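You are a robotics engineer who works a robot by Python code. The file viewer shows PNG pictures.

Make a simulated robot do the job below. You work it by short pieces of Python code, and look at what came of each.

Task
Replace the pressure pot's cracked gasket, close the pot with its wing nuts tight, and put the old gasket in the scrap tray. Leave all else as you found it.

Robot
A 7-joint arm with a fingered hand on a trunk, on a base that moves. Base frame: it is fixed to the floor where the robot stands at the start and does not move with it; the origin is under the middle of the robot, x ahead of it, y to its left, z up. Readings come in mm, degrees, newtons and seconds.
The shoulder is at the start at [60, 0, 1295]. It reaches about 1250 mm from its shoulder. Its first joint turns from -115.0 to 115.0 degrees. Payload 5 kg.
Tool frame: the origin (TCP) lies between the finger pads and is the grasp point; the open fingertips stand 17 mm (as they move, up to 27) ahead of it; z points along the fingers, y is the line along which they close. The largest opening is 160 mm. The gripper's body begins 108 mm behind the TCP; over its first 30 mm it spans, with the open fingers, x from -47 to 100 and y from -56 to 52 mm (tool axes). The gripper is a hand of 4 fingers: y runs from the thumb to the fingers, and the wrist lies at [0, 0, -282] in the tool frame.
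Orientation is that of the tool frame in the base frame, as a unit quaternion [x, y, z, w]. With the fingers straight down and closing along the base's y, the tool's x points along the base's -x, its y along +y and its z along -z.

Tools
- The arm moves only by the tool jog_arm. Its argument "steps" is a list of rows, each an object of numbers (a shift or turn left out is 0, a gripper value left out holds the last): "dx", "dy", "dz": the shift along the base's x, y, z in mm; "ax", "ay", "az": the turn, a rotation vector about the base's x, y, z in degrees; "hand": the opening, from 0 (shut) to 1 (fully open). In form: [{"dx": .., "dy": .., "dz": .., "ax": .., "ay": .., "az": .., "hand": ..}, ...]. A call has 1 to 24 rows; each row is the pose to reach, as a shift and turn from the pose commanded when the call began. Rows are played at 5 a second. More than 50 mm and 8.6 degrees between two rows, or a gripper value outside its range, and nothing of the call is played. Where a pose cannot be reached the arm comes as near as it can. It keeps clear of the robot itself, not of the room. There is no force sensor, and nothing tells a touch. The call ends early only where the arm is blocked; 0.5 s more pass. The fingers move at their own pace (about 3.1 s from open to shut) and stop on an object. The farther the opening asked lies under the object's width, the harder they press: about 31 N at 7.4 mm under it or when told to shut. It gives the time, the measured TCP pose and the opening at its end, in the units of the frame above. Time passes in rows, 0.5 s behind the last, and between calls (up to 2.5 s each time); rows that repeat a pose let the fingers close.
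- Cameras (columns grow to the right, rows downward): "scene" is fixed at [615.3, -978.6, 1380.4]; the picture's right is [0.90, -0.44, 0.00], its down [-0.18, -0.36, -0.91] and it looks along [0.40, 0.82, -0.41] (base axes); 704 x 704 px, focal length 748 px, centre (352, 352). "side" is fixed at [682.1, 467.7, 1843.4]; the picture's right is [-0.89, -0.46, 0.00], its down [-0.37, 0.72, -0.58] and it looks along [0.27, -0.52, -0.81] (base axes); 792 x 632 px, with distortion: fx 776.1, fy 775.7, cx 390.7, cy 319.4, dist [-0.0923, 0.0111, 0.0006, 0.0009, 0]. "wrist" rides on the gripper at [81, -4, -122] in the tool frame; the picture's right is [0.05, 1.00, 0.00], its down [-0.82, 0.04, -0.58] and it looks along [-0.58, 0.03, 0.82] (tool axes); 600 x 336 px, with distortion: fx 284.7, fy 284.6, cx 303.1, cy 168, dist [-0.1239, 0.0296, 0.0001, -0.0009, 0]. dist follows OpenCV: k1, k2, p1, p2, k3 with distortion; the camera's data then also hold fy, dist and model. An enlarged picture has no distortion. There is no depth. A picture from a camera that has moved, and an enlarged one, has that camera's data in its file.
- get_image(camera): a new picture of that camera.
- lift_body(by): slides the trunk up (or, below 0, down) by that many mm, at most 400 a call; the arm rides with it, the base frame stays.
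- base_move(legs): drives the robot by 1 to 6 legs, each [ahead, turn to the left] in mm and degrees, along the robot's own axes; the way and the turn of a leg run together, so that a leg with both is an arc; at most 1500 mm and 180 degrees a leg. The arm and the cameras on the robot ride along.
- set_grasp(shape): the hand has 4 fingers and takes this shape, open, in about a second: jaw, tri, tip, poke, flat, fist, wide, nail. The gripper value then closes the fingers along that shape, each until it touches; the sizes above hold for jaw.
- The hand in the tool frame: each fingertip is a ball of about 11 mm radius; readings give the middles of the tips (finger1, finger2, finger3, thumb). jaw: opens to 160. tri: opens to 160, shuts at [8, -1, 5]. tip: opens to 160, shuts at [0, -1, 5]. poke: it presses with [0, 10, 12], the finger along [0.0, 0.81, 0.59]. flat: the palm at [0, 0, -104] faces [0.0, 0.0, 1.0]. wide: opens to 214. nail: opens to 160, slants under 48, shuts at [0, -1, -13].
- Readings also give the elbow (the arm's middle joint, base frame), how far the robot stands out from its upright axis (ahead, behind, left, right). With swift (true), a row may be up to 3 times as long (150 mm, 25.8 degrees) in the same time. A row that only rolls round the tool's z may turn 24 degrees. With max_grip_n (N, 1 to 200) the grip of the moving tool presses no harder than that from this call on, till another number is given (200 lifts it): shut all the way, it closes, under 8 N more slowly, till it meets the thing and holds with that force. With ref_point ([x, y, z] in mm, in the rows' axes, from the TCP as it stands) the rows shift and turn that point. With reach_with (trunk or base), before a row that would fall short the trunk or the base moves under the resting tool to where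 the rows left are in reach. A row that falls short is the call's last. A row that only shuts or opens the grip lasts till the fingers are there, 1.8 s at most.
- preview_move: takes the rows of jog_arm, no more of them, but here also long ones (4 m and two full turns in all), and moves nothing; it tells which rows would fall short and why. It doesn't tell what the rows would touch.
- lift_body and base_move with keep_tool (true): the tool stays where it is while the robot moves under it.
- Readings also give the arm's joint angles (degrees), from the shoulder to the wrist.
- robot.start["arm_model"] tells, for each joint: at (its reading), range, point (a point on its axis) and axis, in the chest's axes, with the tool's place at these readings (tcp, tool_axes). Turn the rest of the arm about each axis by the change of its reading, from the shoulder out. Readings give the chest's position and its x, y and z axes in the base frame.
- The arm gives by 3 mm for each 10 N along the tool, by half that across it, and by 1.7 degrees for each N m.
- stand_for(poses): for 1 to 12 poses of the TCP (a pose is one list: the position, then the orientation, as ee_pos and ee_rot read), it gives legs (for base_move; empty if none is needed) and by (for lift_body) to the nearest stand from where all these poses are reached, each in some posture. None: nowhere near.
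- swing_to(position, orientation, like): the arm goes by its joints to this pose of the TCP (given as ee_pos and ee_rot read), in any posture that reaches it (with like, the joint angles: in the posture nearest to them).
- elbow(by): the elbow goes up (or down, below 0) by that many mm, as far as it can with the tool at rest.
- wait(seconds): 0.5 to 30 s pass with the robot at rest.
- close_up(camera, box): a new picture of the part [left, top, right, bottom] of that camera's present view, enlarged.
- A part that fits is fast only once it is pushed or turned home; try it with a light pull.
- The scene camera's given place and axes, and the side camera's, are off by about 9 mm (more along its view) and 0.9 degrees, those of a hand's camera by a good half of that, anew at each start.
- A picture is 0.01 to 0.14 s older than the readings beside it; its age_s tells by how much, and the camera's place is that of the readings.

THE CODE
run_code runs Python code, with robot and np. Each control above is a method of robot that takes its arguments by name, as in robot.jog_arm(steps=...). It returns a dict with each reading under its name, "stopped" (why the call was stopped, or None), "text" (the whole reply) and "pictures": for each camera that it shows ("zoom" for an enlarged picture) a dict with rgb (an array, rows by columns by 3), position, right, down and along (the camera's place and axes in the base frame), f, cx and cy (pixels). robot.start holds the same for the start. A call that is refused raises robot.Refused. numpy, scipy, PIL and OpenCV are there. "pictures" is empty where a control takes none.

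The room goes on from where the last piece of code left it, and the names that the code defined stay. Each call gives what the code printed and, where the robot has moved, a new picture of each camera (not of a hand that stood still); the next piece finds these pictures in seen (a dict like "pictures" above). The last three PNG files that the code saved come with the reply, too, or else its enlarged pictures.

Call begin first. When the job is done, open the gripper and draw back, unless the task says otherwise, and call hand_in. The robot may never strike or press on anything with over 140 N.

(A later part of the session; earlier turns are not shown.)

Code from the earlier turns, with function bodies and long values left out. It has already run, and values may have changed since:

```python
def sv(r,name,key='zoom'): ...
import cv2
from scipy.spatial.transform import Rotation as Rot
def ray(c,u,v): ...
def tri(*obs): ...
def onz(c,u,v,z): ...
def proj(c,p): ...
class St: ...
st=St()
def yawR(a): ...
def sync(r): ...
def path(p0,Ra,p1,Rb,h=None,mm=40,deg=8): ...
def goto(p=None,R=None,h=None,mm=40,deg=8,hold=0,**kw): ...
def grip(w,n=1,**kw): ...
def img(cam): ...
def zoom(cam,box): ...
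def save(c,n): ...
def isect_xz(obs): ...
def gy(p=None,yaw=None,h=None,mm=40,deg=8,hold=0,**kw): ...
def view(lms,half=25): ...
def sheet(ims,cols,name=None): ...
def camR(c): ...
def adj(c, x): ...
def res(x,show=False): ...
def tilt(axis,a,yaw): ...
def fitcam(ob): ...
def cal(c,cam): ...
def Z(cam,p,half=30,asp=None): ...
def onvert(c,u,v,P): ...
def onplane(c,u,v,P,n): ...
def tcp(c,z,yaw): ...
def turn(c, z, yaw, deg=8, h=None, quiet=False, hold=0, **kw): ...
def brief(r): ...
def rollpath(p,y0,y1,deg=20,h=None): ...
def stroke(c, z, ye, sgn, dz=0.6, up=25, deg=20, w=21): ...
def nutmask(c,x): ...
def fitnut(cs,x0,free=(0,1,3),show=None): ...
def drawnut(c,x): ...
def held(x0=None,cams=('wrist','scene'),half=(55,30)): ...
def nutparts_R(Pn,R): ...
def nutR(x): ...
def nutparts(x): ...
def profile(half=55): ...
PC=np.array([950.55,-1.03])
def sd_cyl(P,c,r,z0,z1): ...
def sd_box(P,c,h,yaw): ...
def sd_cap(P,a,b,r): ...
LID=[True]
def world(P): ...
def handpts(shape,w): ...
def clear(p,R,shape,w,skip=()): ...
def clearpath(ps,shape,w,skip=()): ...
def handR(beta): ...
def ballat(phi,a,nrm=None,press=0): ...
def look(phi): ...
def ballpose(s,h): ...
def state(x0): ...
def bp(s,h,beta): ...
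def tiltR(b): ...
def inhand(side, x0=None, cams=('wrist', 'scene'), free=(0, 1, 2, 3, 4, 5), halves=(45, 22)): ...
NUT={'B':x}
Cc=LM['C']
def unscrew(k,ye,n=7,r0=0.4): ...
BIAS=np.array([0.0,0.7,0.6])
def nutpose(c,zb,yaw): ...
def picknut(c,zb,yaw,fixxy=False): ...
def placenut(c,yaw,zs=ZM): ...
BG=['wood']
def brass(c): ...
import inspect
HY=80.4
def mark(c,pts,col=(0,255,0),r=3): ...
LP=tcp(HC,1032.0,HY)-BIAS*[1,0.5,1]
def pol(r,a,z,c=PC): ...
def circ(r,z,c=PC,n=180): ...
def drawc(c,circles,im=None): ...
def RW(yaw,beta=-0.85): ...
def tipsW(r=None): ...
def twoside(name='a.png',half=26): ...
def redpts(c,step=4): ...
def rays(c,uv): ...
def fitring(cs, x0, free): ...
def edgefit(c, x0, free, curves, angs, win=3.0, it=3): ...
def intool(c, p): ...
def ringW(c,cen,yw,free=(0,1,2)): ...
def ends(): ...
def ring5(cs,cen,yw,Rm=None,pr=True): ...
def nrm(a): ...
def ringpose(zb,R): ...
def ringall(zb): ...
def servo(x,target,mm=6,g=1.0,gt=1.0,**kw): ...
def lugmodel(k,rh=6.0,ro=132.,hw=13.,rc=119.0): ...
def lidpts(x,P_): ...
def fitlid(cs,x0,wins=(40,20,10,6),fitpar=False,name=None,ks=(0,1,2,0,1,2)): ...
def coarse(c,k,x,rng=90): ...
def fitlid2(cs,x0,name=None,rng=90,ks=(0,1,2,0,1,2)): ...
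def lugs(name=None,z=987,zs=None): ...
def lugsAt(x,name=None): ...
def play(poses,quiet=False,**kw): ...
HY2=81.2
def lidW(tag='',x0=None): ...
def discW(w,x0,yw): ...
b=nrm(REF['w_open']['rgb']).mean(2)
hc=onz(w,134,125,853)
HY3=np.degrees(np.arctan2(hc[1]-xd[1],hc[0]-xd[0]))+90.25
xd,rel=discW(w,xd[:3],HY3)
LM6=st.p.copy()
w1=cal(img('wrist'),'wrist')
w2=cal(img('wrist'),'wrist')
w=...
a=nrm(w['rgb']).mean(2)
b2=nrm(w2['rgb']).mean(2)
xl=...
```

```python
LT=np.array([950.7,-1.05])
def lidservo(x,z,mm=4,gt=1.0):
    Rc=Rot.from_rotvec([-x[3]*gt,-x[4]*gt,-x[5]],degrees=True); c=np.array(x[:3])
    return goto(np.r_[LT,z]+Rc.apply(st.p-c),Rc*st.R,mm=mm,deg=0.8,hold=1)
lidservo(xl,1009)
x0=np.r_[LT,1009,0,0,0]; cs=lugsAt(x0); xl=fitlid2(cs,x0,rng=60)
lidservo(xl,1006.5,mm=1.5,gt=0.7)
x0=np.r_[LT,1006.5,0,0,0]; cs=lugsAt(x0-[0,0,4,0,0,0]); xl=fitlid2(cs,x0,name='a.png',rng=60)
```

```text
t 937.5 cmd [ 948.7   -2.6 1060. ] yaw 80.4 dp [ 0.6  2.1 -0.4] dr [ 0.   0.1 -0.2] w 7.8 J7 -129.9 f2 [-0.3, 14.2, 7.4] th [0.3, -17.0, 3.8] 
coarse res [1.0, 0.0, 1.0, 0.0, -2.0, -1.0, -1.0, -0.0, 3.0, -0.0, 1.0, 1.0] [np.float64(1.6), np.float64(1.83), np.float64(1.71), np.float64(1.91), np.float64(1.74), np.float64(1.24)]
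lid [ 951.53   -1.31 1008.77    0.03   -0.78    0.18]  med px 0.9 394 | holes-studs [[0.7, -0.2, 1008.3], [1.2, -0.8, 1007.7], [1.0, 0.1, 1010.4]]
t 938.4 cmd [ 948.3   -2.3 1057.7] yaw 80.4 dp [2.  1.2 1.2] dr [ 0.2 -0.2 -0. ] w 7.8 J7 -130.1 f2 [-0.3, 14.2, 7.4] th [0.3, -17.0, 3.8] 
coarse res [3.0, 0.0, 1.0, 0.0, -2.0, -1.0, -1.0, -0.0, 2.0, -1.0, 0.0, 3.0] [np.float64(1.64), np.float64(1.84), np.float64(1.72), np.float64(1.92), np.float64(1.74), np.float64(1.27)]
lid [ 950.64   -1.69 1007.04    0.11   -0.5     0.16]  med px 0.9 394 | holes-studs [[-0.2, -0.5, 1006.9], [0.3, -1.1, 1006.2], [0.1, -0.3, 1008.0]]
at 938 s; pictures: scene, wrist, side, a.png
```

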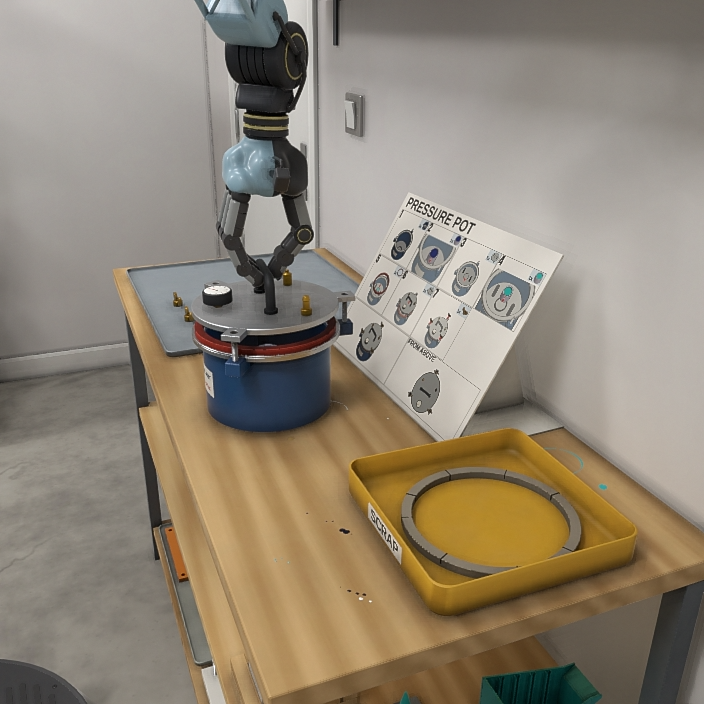

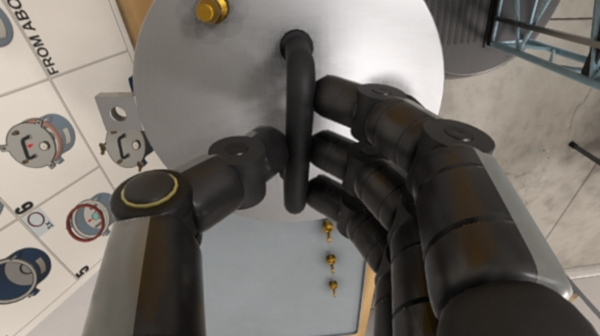

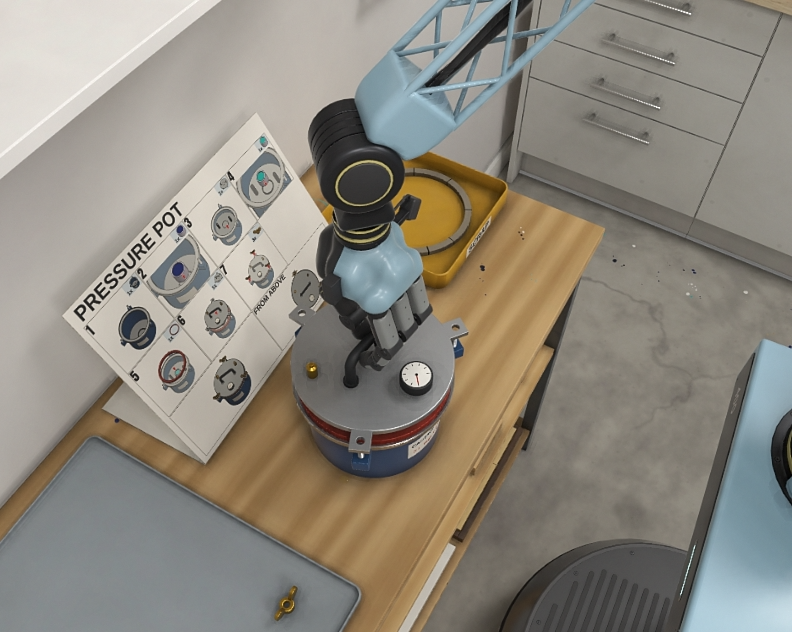

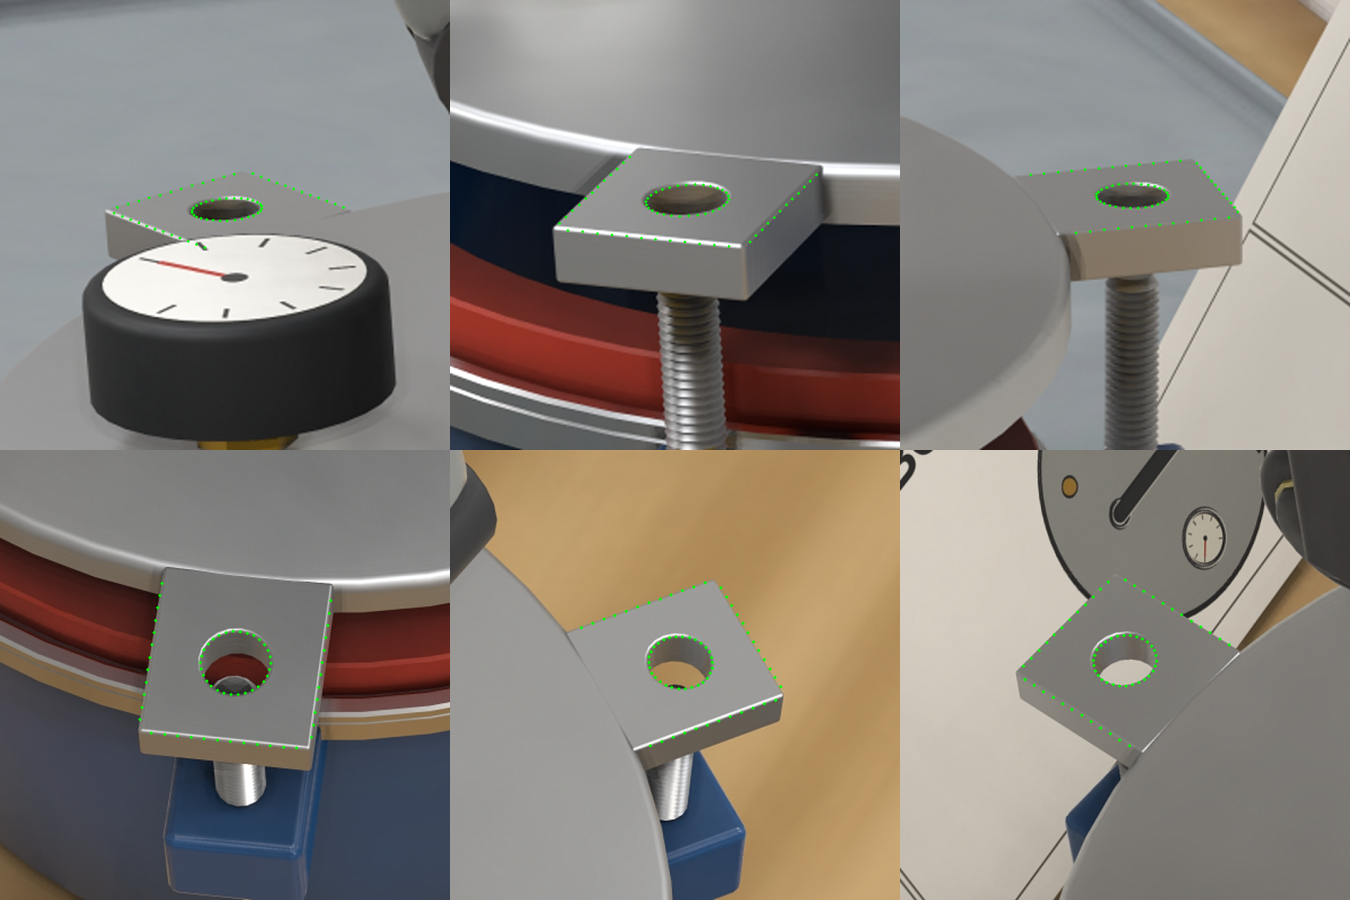

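```python
lidservo(xl,1005.5,mm=1,gt=0.5)
goto(st.p+[0,0,-8],mm=1.2,hold=1)
x0=np.r_[LT,997.5,0,0,0]; cs=lugsAt(x0); xl=fitlid2(cs,x0,name='a.png',rng=60)
if abs(xl[2]-997.5)<1.5 and np.abs(xl[3:5]).max()<1.5:
    lidservo(xl,986.5,mm=1.5,gt=0.3)
    x0=np.r_[LT,986.5,0,0,0]; cs=lugsAt(x0); xl=fitlid2(cs,x0,name='b.png',rng=60)
```

```text
t 939.1 cmd [ 948.6   -1.6 1056.2] yaw 80.4 dp [ 0.9 -0.1  0.6] dr [0.3 0.2 0.2] w 7.8 J7 -130.2 f2 [-0.3, 14.2, 7.4] th [0.3, -17.0, 3.8] 
t 940.9 cmd [ 948.6   -1.6 1048.2] yaw 80.4 dp [0.3 0.9 1.1] dr [0.3 0.2 0.2] w 7.8 J7 -129.6 f2 [-0.3, 14.2, 7.4] th [0.3, -17.0, 3.8] 
coarse res [4.0, -0.0, 1.0, 0.0, -1.0, -1.0, -1.0, 1.0, 3.0, -1.0, 1.0, 3.0] [np.float64(1.67), np.float64(1.78), np.float64(1.64), np.float64(1.92), np.float64(1.75), np.float64(1.49)]
lid [949.72  -1.33 997.95  -0.11   0.44   0.14]  med px 0.9 391 | holes-studs [[-1.1, -0.1, 998.0], [-0.7, -0.7, 998.7], [-0.8, -0.0, 997.1]]
t 942.9 cmd [ 949.5   -1.4 1036.7] yaw 80.4 dp [0.9 0.5 0.3] dr [ 0.2  0.5 -0.2] w 7.6 J7 -128.3 f2 [-0.3, 14.2, 7.4] th [0.3, -17.0, 3.8] 
coarse res [5.0, -0.0, 4.0, -0.0, -1.0, -1.0, -0.0, 1.0, 6.0, 0.0, 4.0, 2.0] [np.float64(1.38), np.float64(1.61), np.float64(1.45), np.float64(1.64), np.float64(1.47), np.float64(1.19)]
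lid [951.56  -0.74 985.39  -0.19   0.43  -0.25]  med px 1.0 387 | holes-studs [[1.5, 0.7, 985.3], [0.6, 0.4, 986.3], [0.9, -0.2, 984.6]]
at 943 s; pictures: scene, wrist, side, a.png, b.png
```

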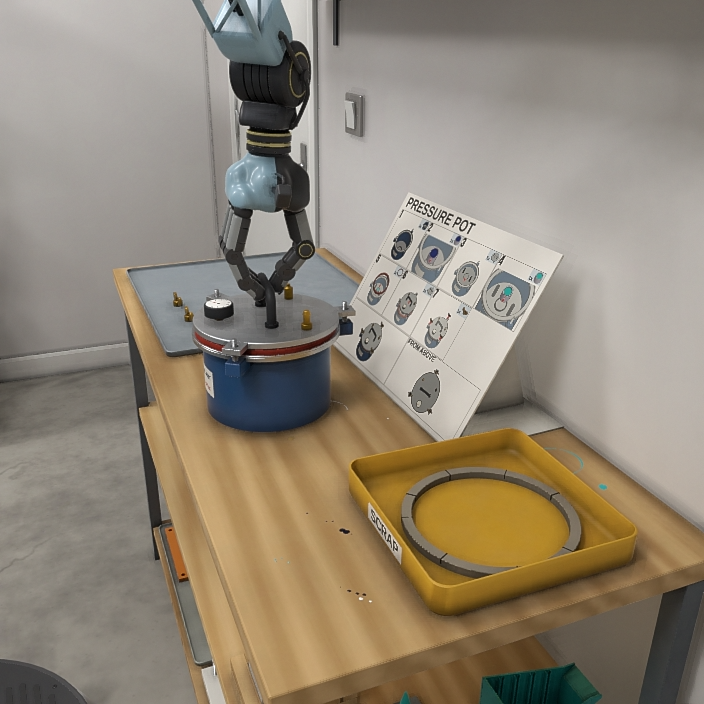

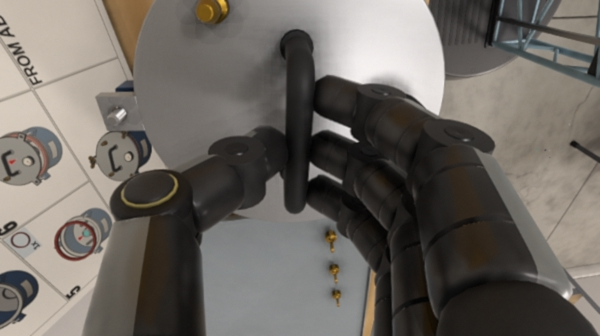

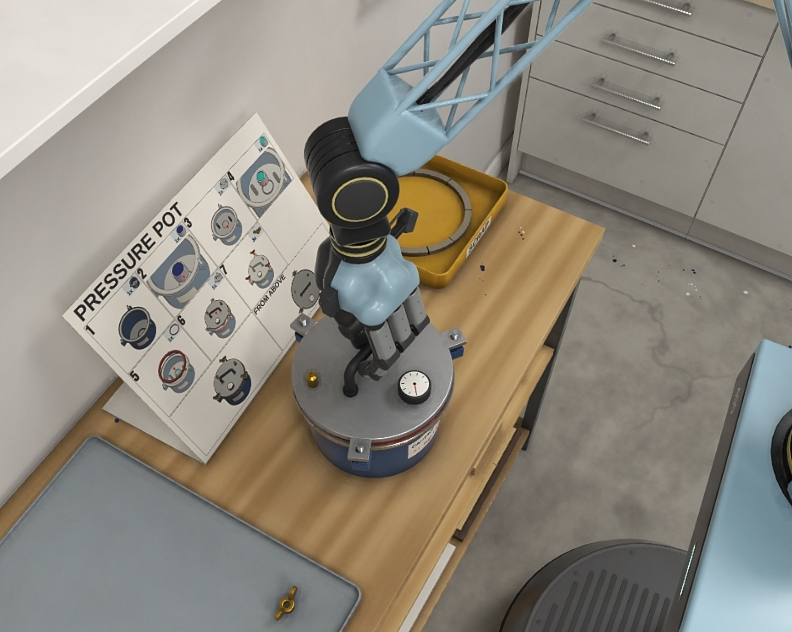

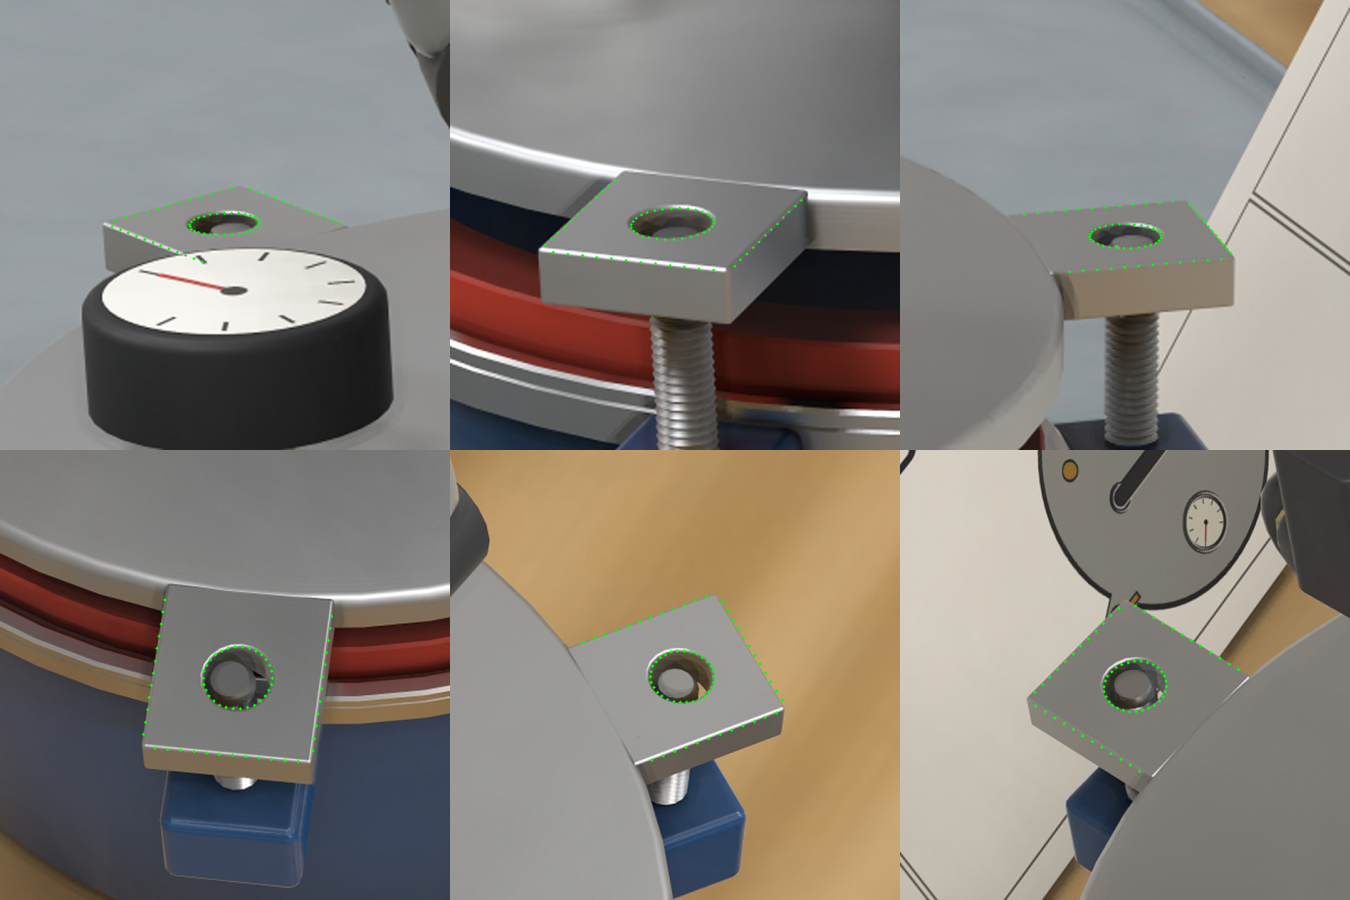

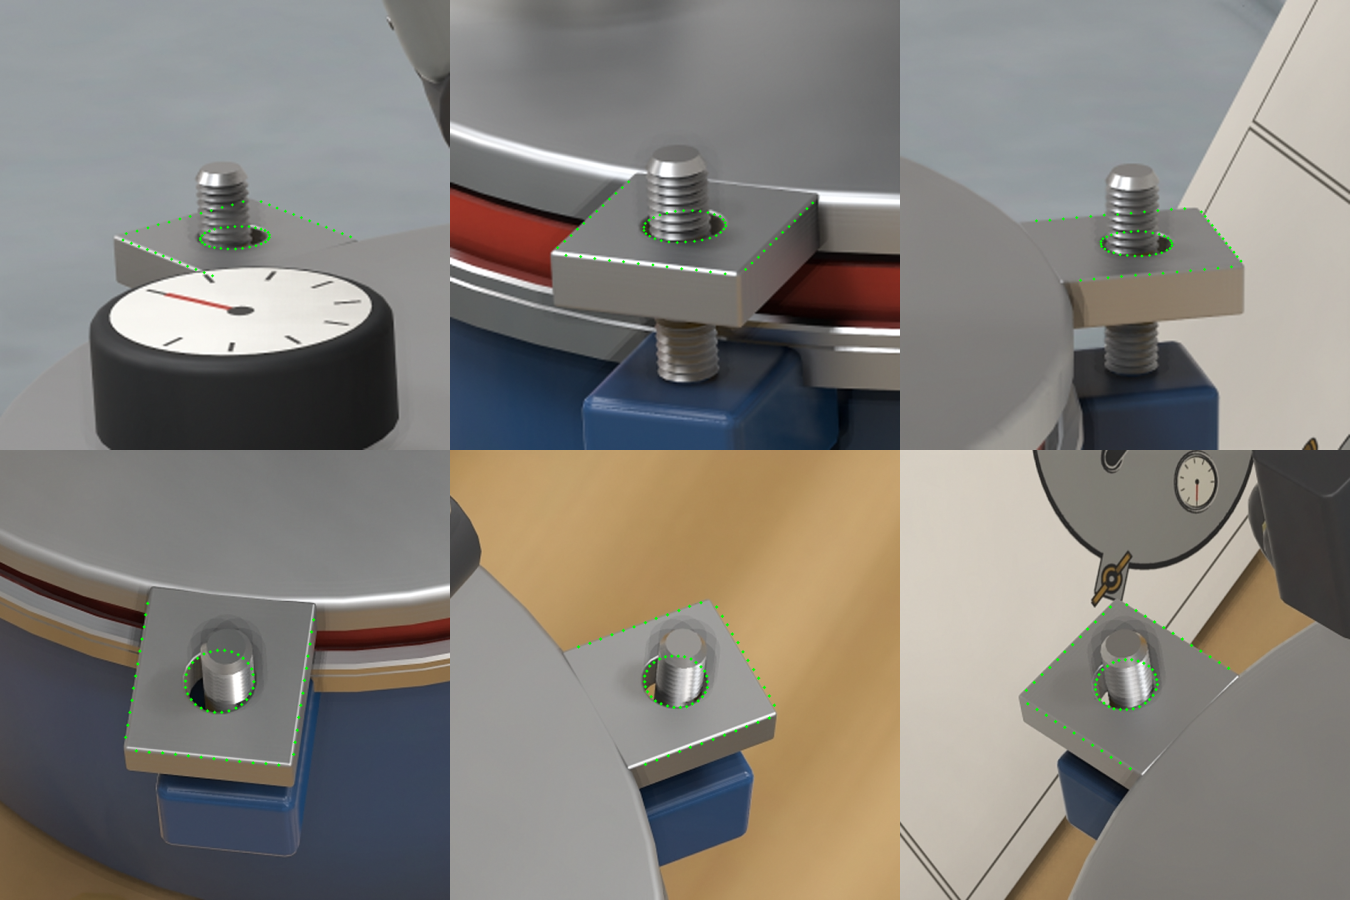

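```python
goto(st.p+[-0.7,-0.25,-0.4],Rot.from_rotvec([0,0,0.2],degrees=True)*st.R,mm=1,hold=1,quiet=True)
goto(st.p+[0,0,-2.2],mm=0.8,hold=1)
x0=np.r_[LT,984,0,0,0]; cs=lugsAt(x0); xl=fitlid2(cs,x0,rng=40)
grip(0,n=2,max_grip_n=8,quiet=True)
grip(16,n=3,quiet=True); grip(40,n=3,max_grip_n=200,quiet=True)
goto(st.p+[0,0,25],mm=7,quiet=True)
goto([LP[0],LP[1]+10,1084],yawR(HY),mm=12); st.yaw=HY
cs=lugsAt(x0); xl=fitlid2(cs,x0,name='a.png',rng=40)
save(Z('scene',[PC[0],PC[1],985],85),'b.png')
```

```text
t 944.2 cmd [ 948.8   -1.6 1034.1] yaw 80.4 dp [0.4 0.9 1. ] dr [ 0.2  0.5 -0.4] w 7.6 J7 -128.2 f2 [-0.3, 14.2, 7.4] th [0.3, -17.0, 3.8] 
coarse res [4.0, -0.0, 1.0, 0.0, -1.0, -1.0, -0.0, -0.0, 3.0, -0.0, 1.0, 3.0] [np.float64(1.43), np.float64(1.58), np.float64(1.47), np.float64(1.64), np.float64(1.35), np.float64(1.15)]
lid [949.91  -0.79 984.05  -0.04   0.29  -0.28]  med px 0.9 387 | holes-studs [[-0.1, 0.7, 984.2], [-1.1, 0.3, 984.5], [-0.7, -0.3, 983.5]]
t 950.6 cmd [ 949.4    8.8 1084. ] yaw 80.4 dp [1.1 0.5 0.5] dr [ 0.4  0.2 -0.2] w 38.8 J7 -129.1 f2 [-0.3, 30.3, 6.8] th [0.3, -31.6, 4.0] 
coarse res [3.0, 0.0, 1.0, -0.0, -2.0, -1.0, -0.0, -0.0, 2.0, 0.0, 1.0, 2.0] [np.float64(1.43), np.float64(1.67), np.float64(1.52), np.float64(1.67), np.float64(1.32), np.float64(1.15)]
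lid [950.55  -0.73 983.77   0.04   0.17  -0.27]  med px 0.9 384 | holes-studs [[0.6, 0.8, 984.0], [-0.5, 0.4, 983.9], [-0.1, -0.3, 983.4]]
at 951 s; pictures: scene, wrist, side, a.png, b.png
```

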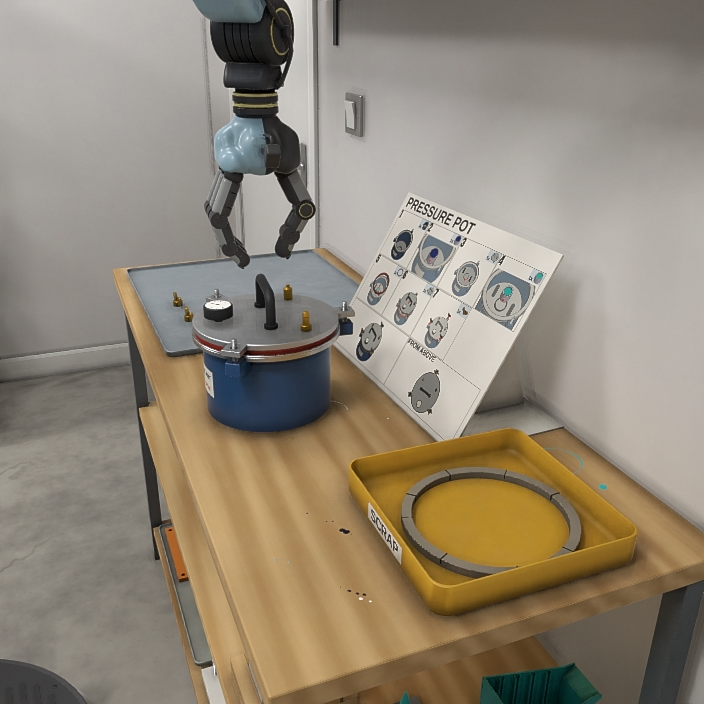

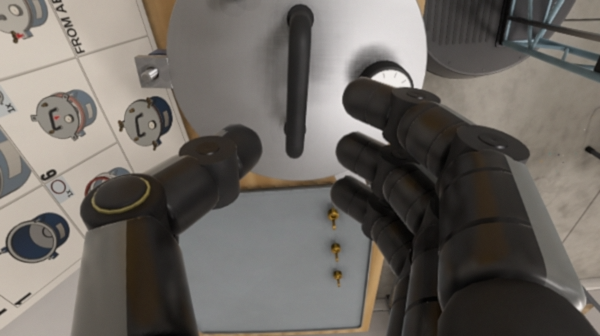

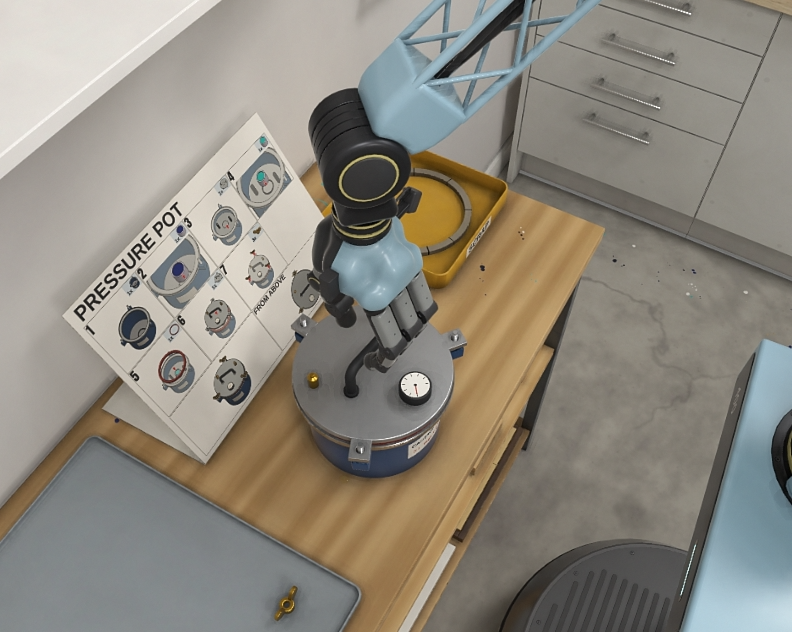

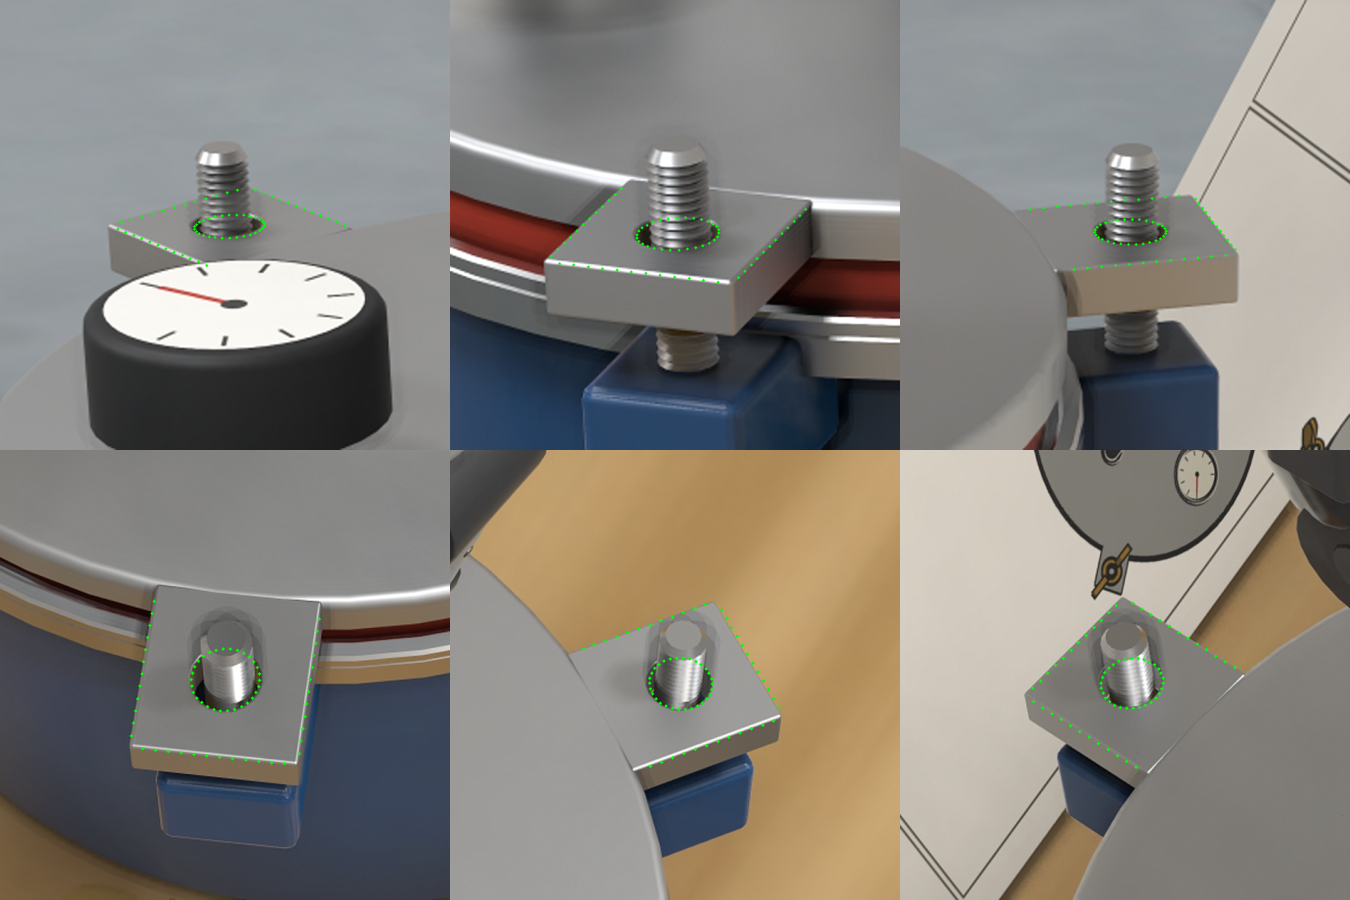

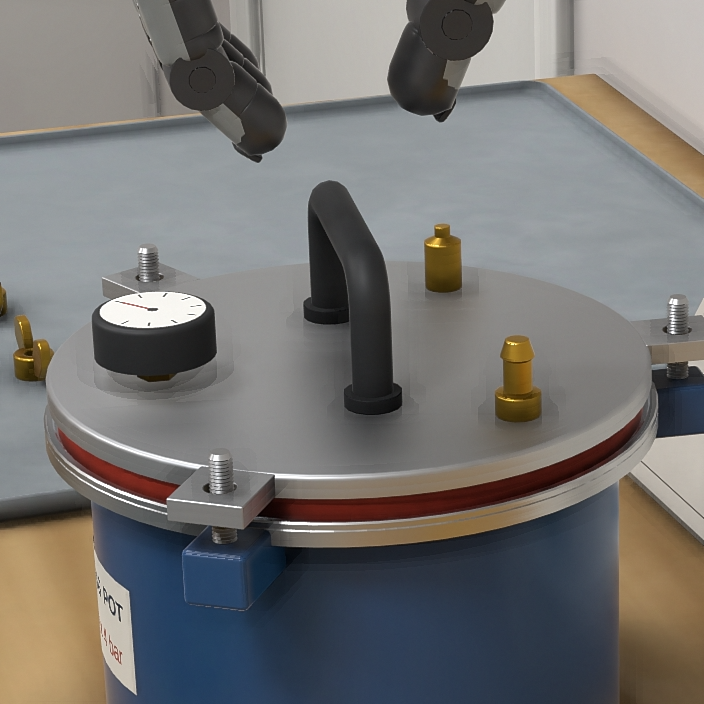

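```python
LID[0]=True
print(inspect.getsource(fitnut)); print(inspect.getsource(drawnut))
import re
names=set(re.findall(r'\b([a-zA-Z_]\w*)\(',inspect.getsource(fitnut)))
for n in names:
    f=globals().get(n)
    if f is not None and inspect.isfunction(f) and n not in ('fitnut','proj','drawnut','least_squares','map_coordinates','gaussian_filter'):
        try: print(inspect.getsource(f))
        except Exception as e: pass
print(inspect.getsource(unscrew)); print(NUT)
```

```text
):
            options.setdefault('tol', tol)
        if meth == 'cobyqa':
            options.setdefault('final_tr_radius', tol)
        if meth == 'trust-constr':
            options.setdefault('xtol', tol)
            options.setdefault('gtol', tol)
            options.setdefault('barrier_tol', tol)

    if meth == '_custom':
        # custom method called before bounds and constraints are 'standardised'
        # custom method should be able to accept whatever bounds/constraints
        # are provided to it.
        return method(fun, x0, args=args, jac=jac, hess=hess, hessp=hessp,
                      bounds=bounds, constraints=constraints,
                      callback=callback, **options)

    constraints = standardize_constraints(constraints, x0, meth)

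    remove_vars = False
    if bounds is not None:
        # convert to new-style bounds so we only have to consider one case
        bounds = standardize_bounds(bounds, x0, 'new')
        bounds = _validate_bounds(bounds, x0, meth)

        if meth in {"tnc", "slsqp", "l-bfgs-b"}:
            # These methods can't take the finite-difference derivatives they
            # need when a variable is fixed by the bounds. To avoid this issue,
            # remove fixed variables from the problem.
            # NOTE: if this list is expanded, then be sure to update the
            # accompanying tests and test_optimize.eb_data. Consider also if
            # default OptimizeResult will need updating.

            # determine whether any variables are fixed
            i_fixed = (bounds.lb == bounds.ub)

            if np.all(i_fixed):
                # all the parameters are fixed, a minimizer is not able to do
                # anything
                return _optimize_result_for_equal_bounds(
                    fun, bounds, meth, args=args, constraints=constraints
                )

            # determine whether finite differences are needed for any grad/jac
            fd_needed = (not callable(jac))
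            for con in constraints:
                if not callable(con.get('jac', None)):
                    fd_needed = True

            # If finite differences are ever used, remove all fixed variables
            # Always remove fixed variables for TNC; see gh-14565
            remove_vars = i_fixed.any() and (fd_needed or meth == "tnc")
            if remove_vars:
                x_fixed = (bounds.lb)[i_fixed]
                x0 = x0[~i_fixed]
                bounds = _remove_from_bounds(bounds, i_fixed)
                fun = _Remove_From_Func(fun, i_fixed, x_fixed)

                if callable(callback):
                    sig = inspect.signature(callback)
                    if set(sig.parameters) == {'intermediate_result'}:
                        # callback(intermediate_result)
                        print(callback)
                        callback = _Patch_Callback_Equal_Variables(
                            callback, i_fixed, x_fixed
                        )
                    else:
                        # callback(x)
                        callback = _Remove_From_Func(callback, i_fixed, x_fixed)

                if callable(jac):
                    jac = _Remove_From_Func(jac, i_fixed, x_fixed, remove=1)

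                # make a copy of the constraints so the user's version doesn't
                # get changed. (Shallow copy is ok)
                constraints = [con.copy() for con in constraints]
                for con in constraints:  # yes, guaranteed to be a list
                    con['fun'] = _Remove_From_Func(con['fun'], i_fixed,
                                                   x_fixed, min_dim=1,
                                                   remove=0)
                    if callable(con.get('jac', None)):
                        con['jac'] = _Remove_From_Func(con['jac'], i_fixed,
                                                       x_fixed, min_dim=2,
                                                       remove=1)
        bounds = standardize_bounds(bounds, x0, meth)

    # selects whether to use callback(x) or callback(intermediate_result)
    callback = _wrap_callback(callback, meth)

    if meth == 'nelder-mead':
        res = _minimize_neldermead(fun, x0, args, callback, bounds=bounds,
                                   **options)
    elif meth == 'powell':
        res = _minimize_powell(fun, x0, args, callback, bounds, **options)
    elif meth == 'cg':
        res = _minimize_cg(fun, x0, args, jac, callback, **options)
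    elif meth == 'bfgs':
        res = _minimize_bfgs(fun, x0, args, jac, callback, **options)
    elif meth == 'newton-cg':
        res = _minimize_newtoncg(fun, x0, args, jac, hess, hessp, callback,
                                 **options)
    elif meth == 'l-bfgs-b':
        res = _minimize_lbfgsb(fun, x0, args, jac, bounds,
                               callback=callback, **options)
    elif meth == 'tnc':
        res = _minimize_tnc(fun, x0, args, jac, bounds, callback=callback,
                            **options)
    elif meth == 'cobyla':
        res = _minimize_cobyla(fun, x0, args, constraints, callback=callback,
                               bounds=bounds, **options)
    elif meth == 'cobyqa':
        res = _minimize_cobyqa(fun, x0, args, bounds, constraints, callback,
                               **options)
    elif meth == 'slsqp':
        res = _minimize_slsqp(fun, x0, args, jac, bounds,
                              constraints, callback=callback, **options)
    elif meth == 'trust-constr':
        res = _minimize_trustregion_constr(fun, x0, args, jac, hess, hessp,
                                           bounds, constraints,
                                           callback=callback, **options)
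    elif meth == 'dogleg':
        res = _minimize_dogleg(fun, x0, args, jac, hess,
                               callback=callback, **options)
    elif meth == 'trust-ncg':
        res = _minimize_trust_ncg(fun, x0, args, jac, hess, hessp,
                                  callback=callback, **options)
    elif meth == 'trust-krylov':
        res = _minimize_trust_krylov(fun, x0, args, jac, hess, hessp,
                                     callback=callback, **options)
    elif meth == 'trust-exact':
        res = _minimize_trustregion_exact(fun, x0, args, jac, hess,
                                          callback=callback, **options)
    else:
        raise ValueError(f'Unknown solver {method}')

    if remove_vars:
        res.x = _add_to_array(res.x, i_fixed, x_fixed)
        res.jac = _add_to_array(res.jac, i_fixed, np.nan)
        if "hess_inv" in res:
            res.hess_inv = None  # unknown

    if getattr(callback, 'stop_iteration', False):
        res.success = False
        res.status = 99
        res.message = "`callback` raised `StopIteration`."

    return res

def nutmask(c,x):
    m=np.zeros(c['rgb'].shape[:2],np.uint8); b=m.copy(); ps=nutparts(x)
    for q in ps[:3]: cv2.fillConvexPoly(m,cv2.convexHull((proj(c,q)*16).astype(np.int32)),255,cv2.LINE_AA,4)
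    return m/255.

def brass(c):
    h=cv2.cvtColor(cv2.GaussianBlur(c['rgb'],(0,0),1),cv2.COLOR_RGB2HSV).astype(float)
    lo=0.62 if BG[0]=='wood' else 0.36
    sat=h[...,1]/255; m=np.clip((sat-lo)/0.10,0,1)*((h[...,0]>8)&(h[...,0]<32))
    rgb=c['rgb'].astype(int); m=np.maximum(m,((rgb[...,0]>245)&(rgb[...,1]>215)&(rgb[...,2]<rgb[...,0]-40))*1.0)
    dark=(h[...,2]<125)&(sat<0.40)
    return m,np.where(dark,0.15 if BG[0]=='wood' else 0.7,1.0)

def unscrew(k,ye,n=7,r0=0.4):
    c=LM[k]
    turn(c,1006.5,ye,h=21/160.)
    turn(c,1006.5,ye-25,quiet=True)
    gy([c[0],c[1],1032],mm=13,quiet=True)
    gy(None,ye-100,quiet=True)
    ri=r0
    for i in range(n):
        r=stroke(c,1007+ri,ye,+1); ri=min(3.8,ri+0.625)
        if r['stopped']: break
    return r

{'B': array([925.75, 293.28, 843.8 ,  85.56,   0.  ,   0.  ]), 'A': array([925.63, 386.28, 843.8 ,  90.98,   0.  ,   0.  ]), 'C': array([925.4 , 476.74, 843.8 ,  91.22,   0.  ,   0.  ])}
at 951 s; pictures: none, as the robot has not moved
```

```python
r=robot.set_grasp(shape='tip'); grip(18,n=2,max_grip_n=200,quiet=True)
gy([935,300,1070],90,mm=40,quiet=True)
gy([925,494,960],mm=40,quiet=True)
BG[0]='mat'
ims=picknut(NUT['C'][:2],844.1,90)
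gy(st.p+[0,0,10],mm=2.5,quiet=True)
gy(st.p+[0,0,30],mm=8,hold=1)
x,im=inhand(+1,halves=(45,22)); save(im,'b.png'); sheet(ims,3,'a.png')
```

```text
seen [925.33 477.57 844.1   91.35   0.     0.  ]
t 962.2 cmd [923.9 494.3 863.5] yaw 91.3 dp [-1.2  2.4 -0.2] dr [-0.   0.2 -0.2] w 18.4 J7 -95.3 f2 [-0.3, 19.2, 5.6] th [-0.2, -21.9, 4.1] 
t 965.0 cmd [923.9 494.3 863.5] yaw 91.3 dp [-1.5  2.4 -0.2] dr [ 0.2  0.2 -0.2] w 1.8 J7 -95.3 f2 [-0.5, 9.2, 6.0] th [0.6, -14.3, 2.7] 
t 967.5 cmd [923.9 494.3 903.5] yaw 91.3 dp [0.6 2.5 0.1] dr [ 0.2  0.2 -0.2] w 1.7 J7 -96.3 f2 [-0.5, 9.2, 6.0] th [0.6, -14.3, 2.7] 
nut [927.4 478.1 884.5  90.8   2.1  -2.3] in tool [16.3 -3.1 19. ] axis in tool [2.1 2.4]
at 968 s; pictures: scene, wrist, side, b.png, a.png
```

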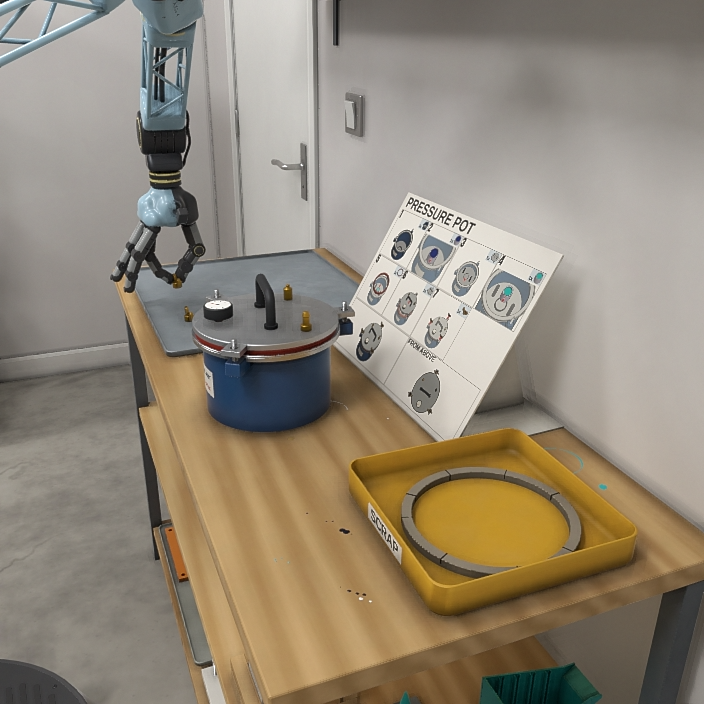

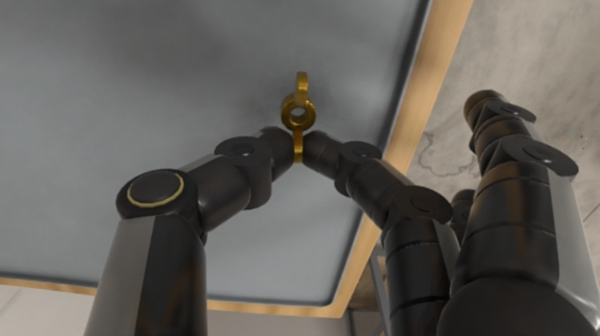

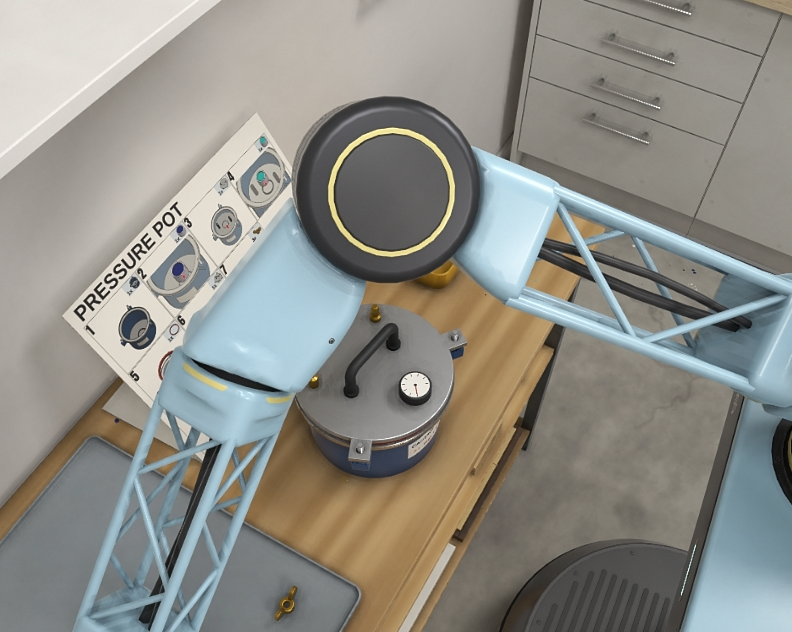

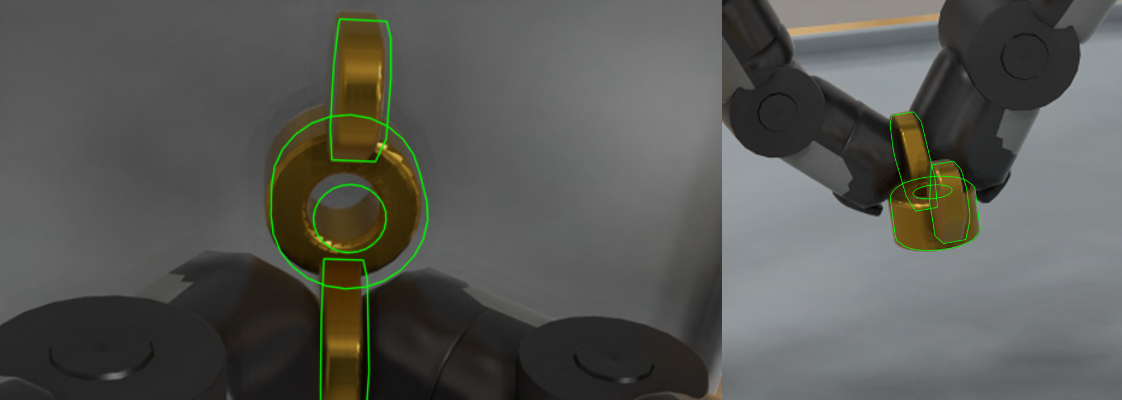

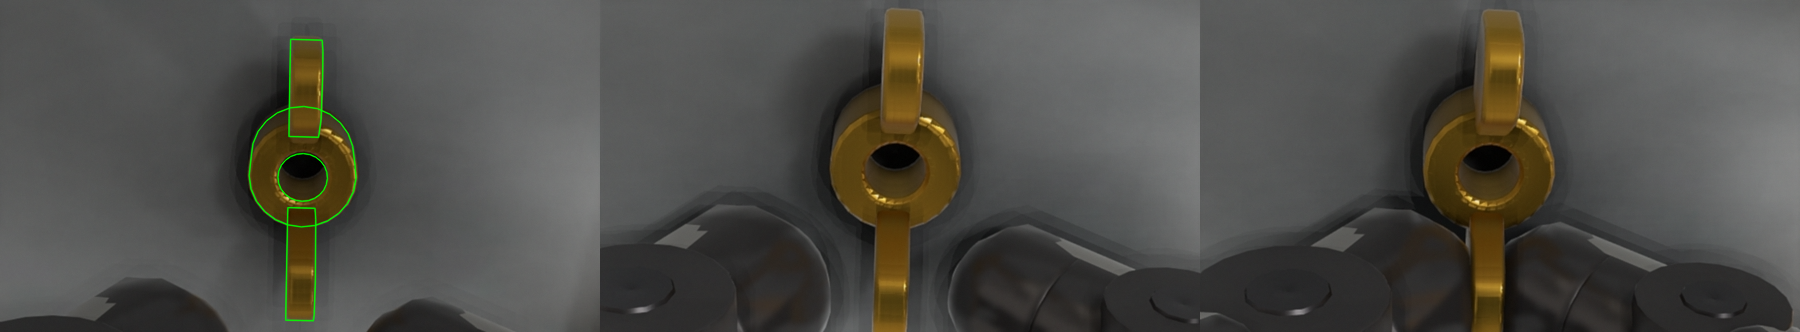

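```python
gy([925,495,1025],90,mm=20,quiet=True)
gy([1060,180,1062],25,mm=20,deg=4,quiet=True)
HUB2=np.array([16.3,-1.8,20.0])
def nutpose2(c,zb,R): return np.array([c[0],c[1],zb])-R.apply(HUB2)-BIAS
p=nutpose2(Cc,1006,yawR(0))
gy([p[0],p[1],1062],0,mm=20,deg=4,quiet=True)
gy(p,mm=7,hold=1)
def nutviews(c,zb):
    q=np.array([c[0],c[1],zb+3]); return [Z('scene',q,18),Z('side',q,22),Z('wrist',q+[0,0,5],40)]
def show3(ims,name):
    save(np.hstack([cv2.resize(i[:,(i.shape[1]-i.shape[0])//2:(i.shape[1]+i.shape[0])//2],(600,600)) for i in ims]),name)
cs=nutviews(Cc,1006); BG[0]='wood'
x,ims=fitnut(cs[:2],[Cc[0],Cc[1],1006,0,-5,0],free=(0,1,2,3,4,5)); print(x.round(2))
show3(ims+[drawnut(cs[2],x)],'a.png')
ms=[(np.repeat((brass(c)[0]*255)[...,None],3,2)).astype(np.uint8) for c in cs]; show3(ms,'b.png')
```

```text
t 977.8 cmd [1084.   -20.3 1025.4] yaw 0 dp [0.7 0.5 0.3] dr [ 0.3 -0.1  0.1] w 1.7 J7 -66.0 f2 [-0.5, 9.2, 6.0] th [0.6, -14.3, 2.7] 
[1067.02  -23.76 1006.13   -1.61   -7.45    0.24]
at 978 s; pictures: scene, wrist, side, a.png, b.png
```

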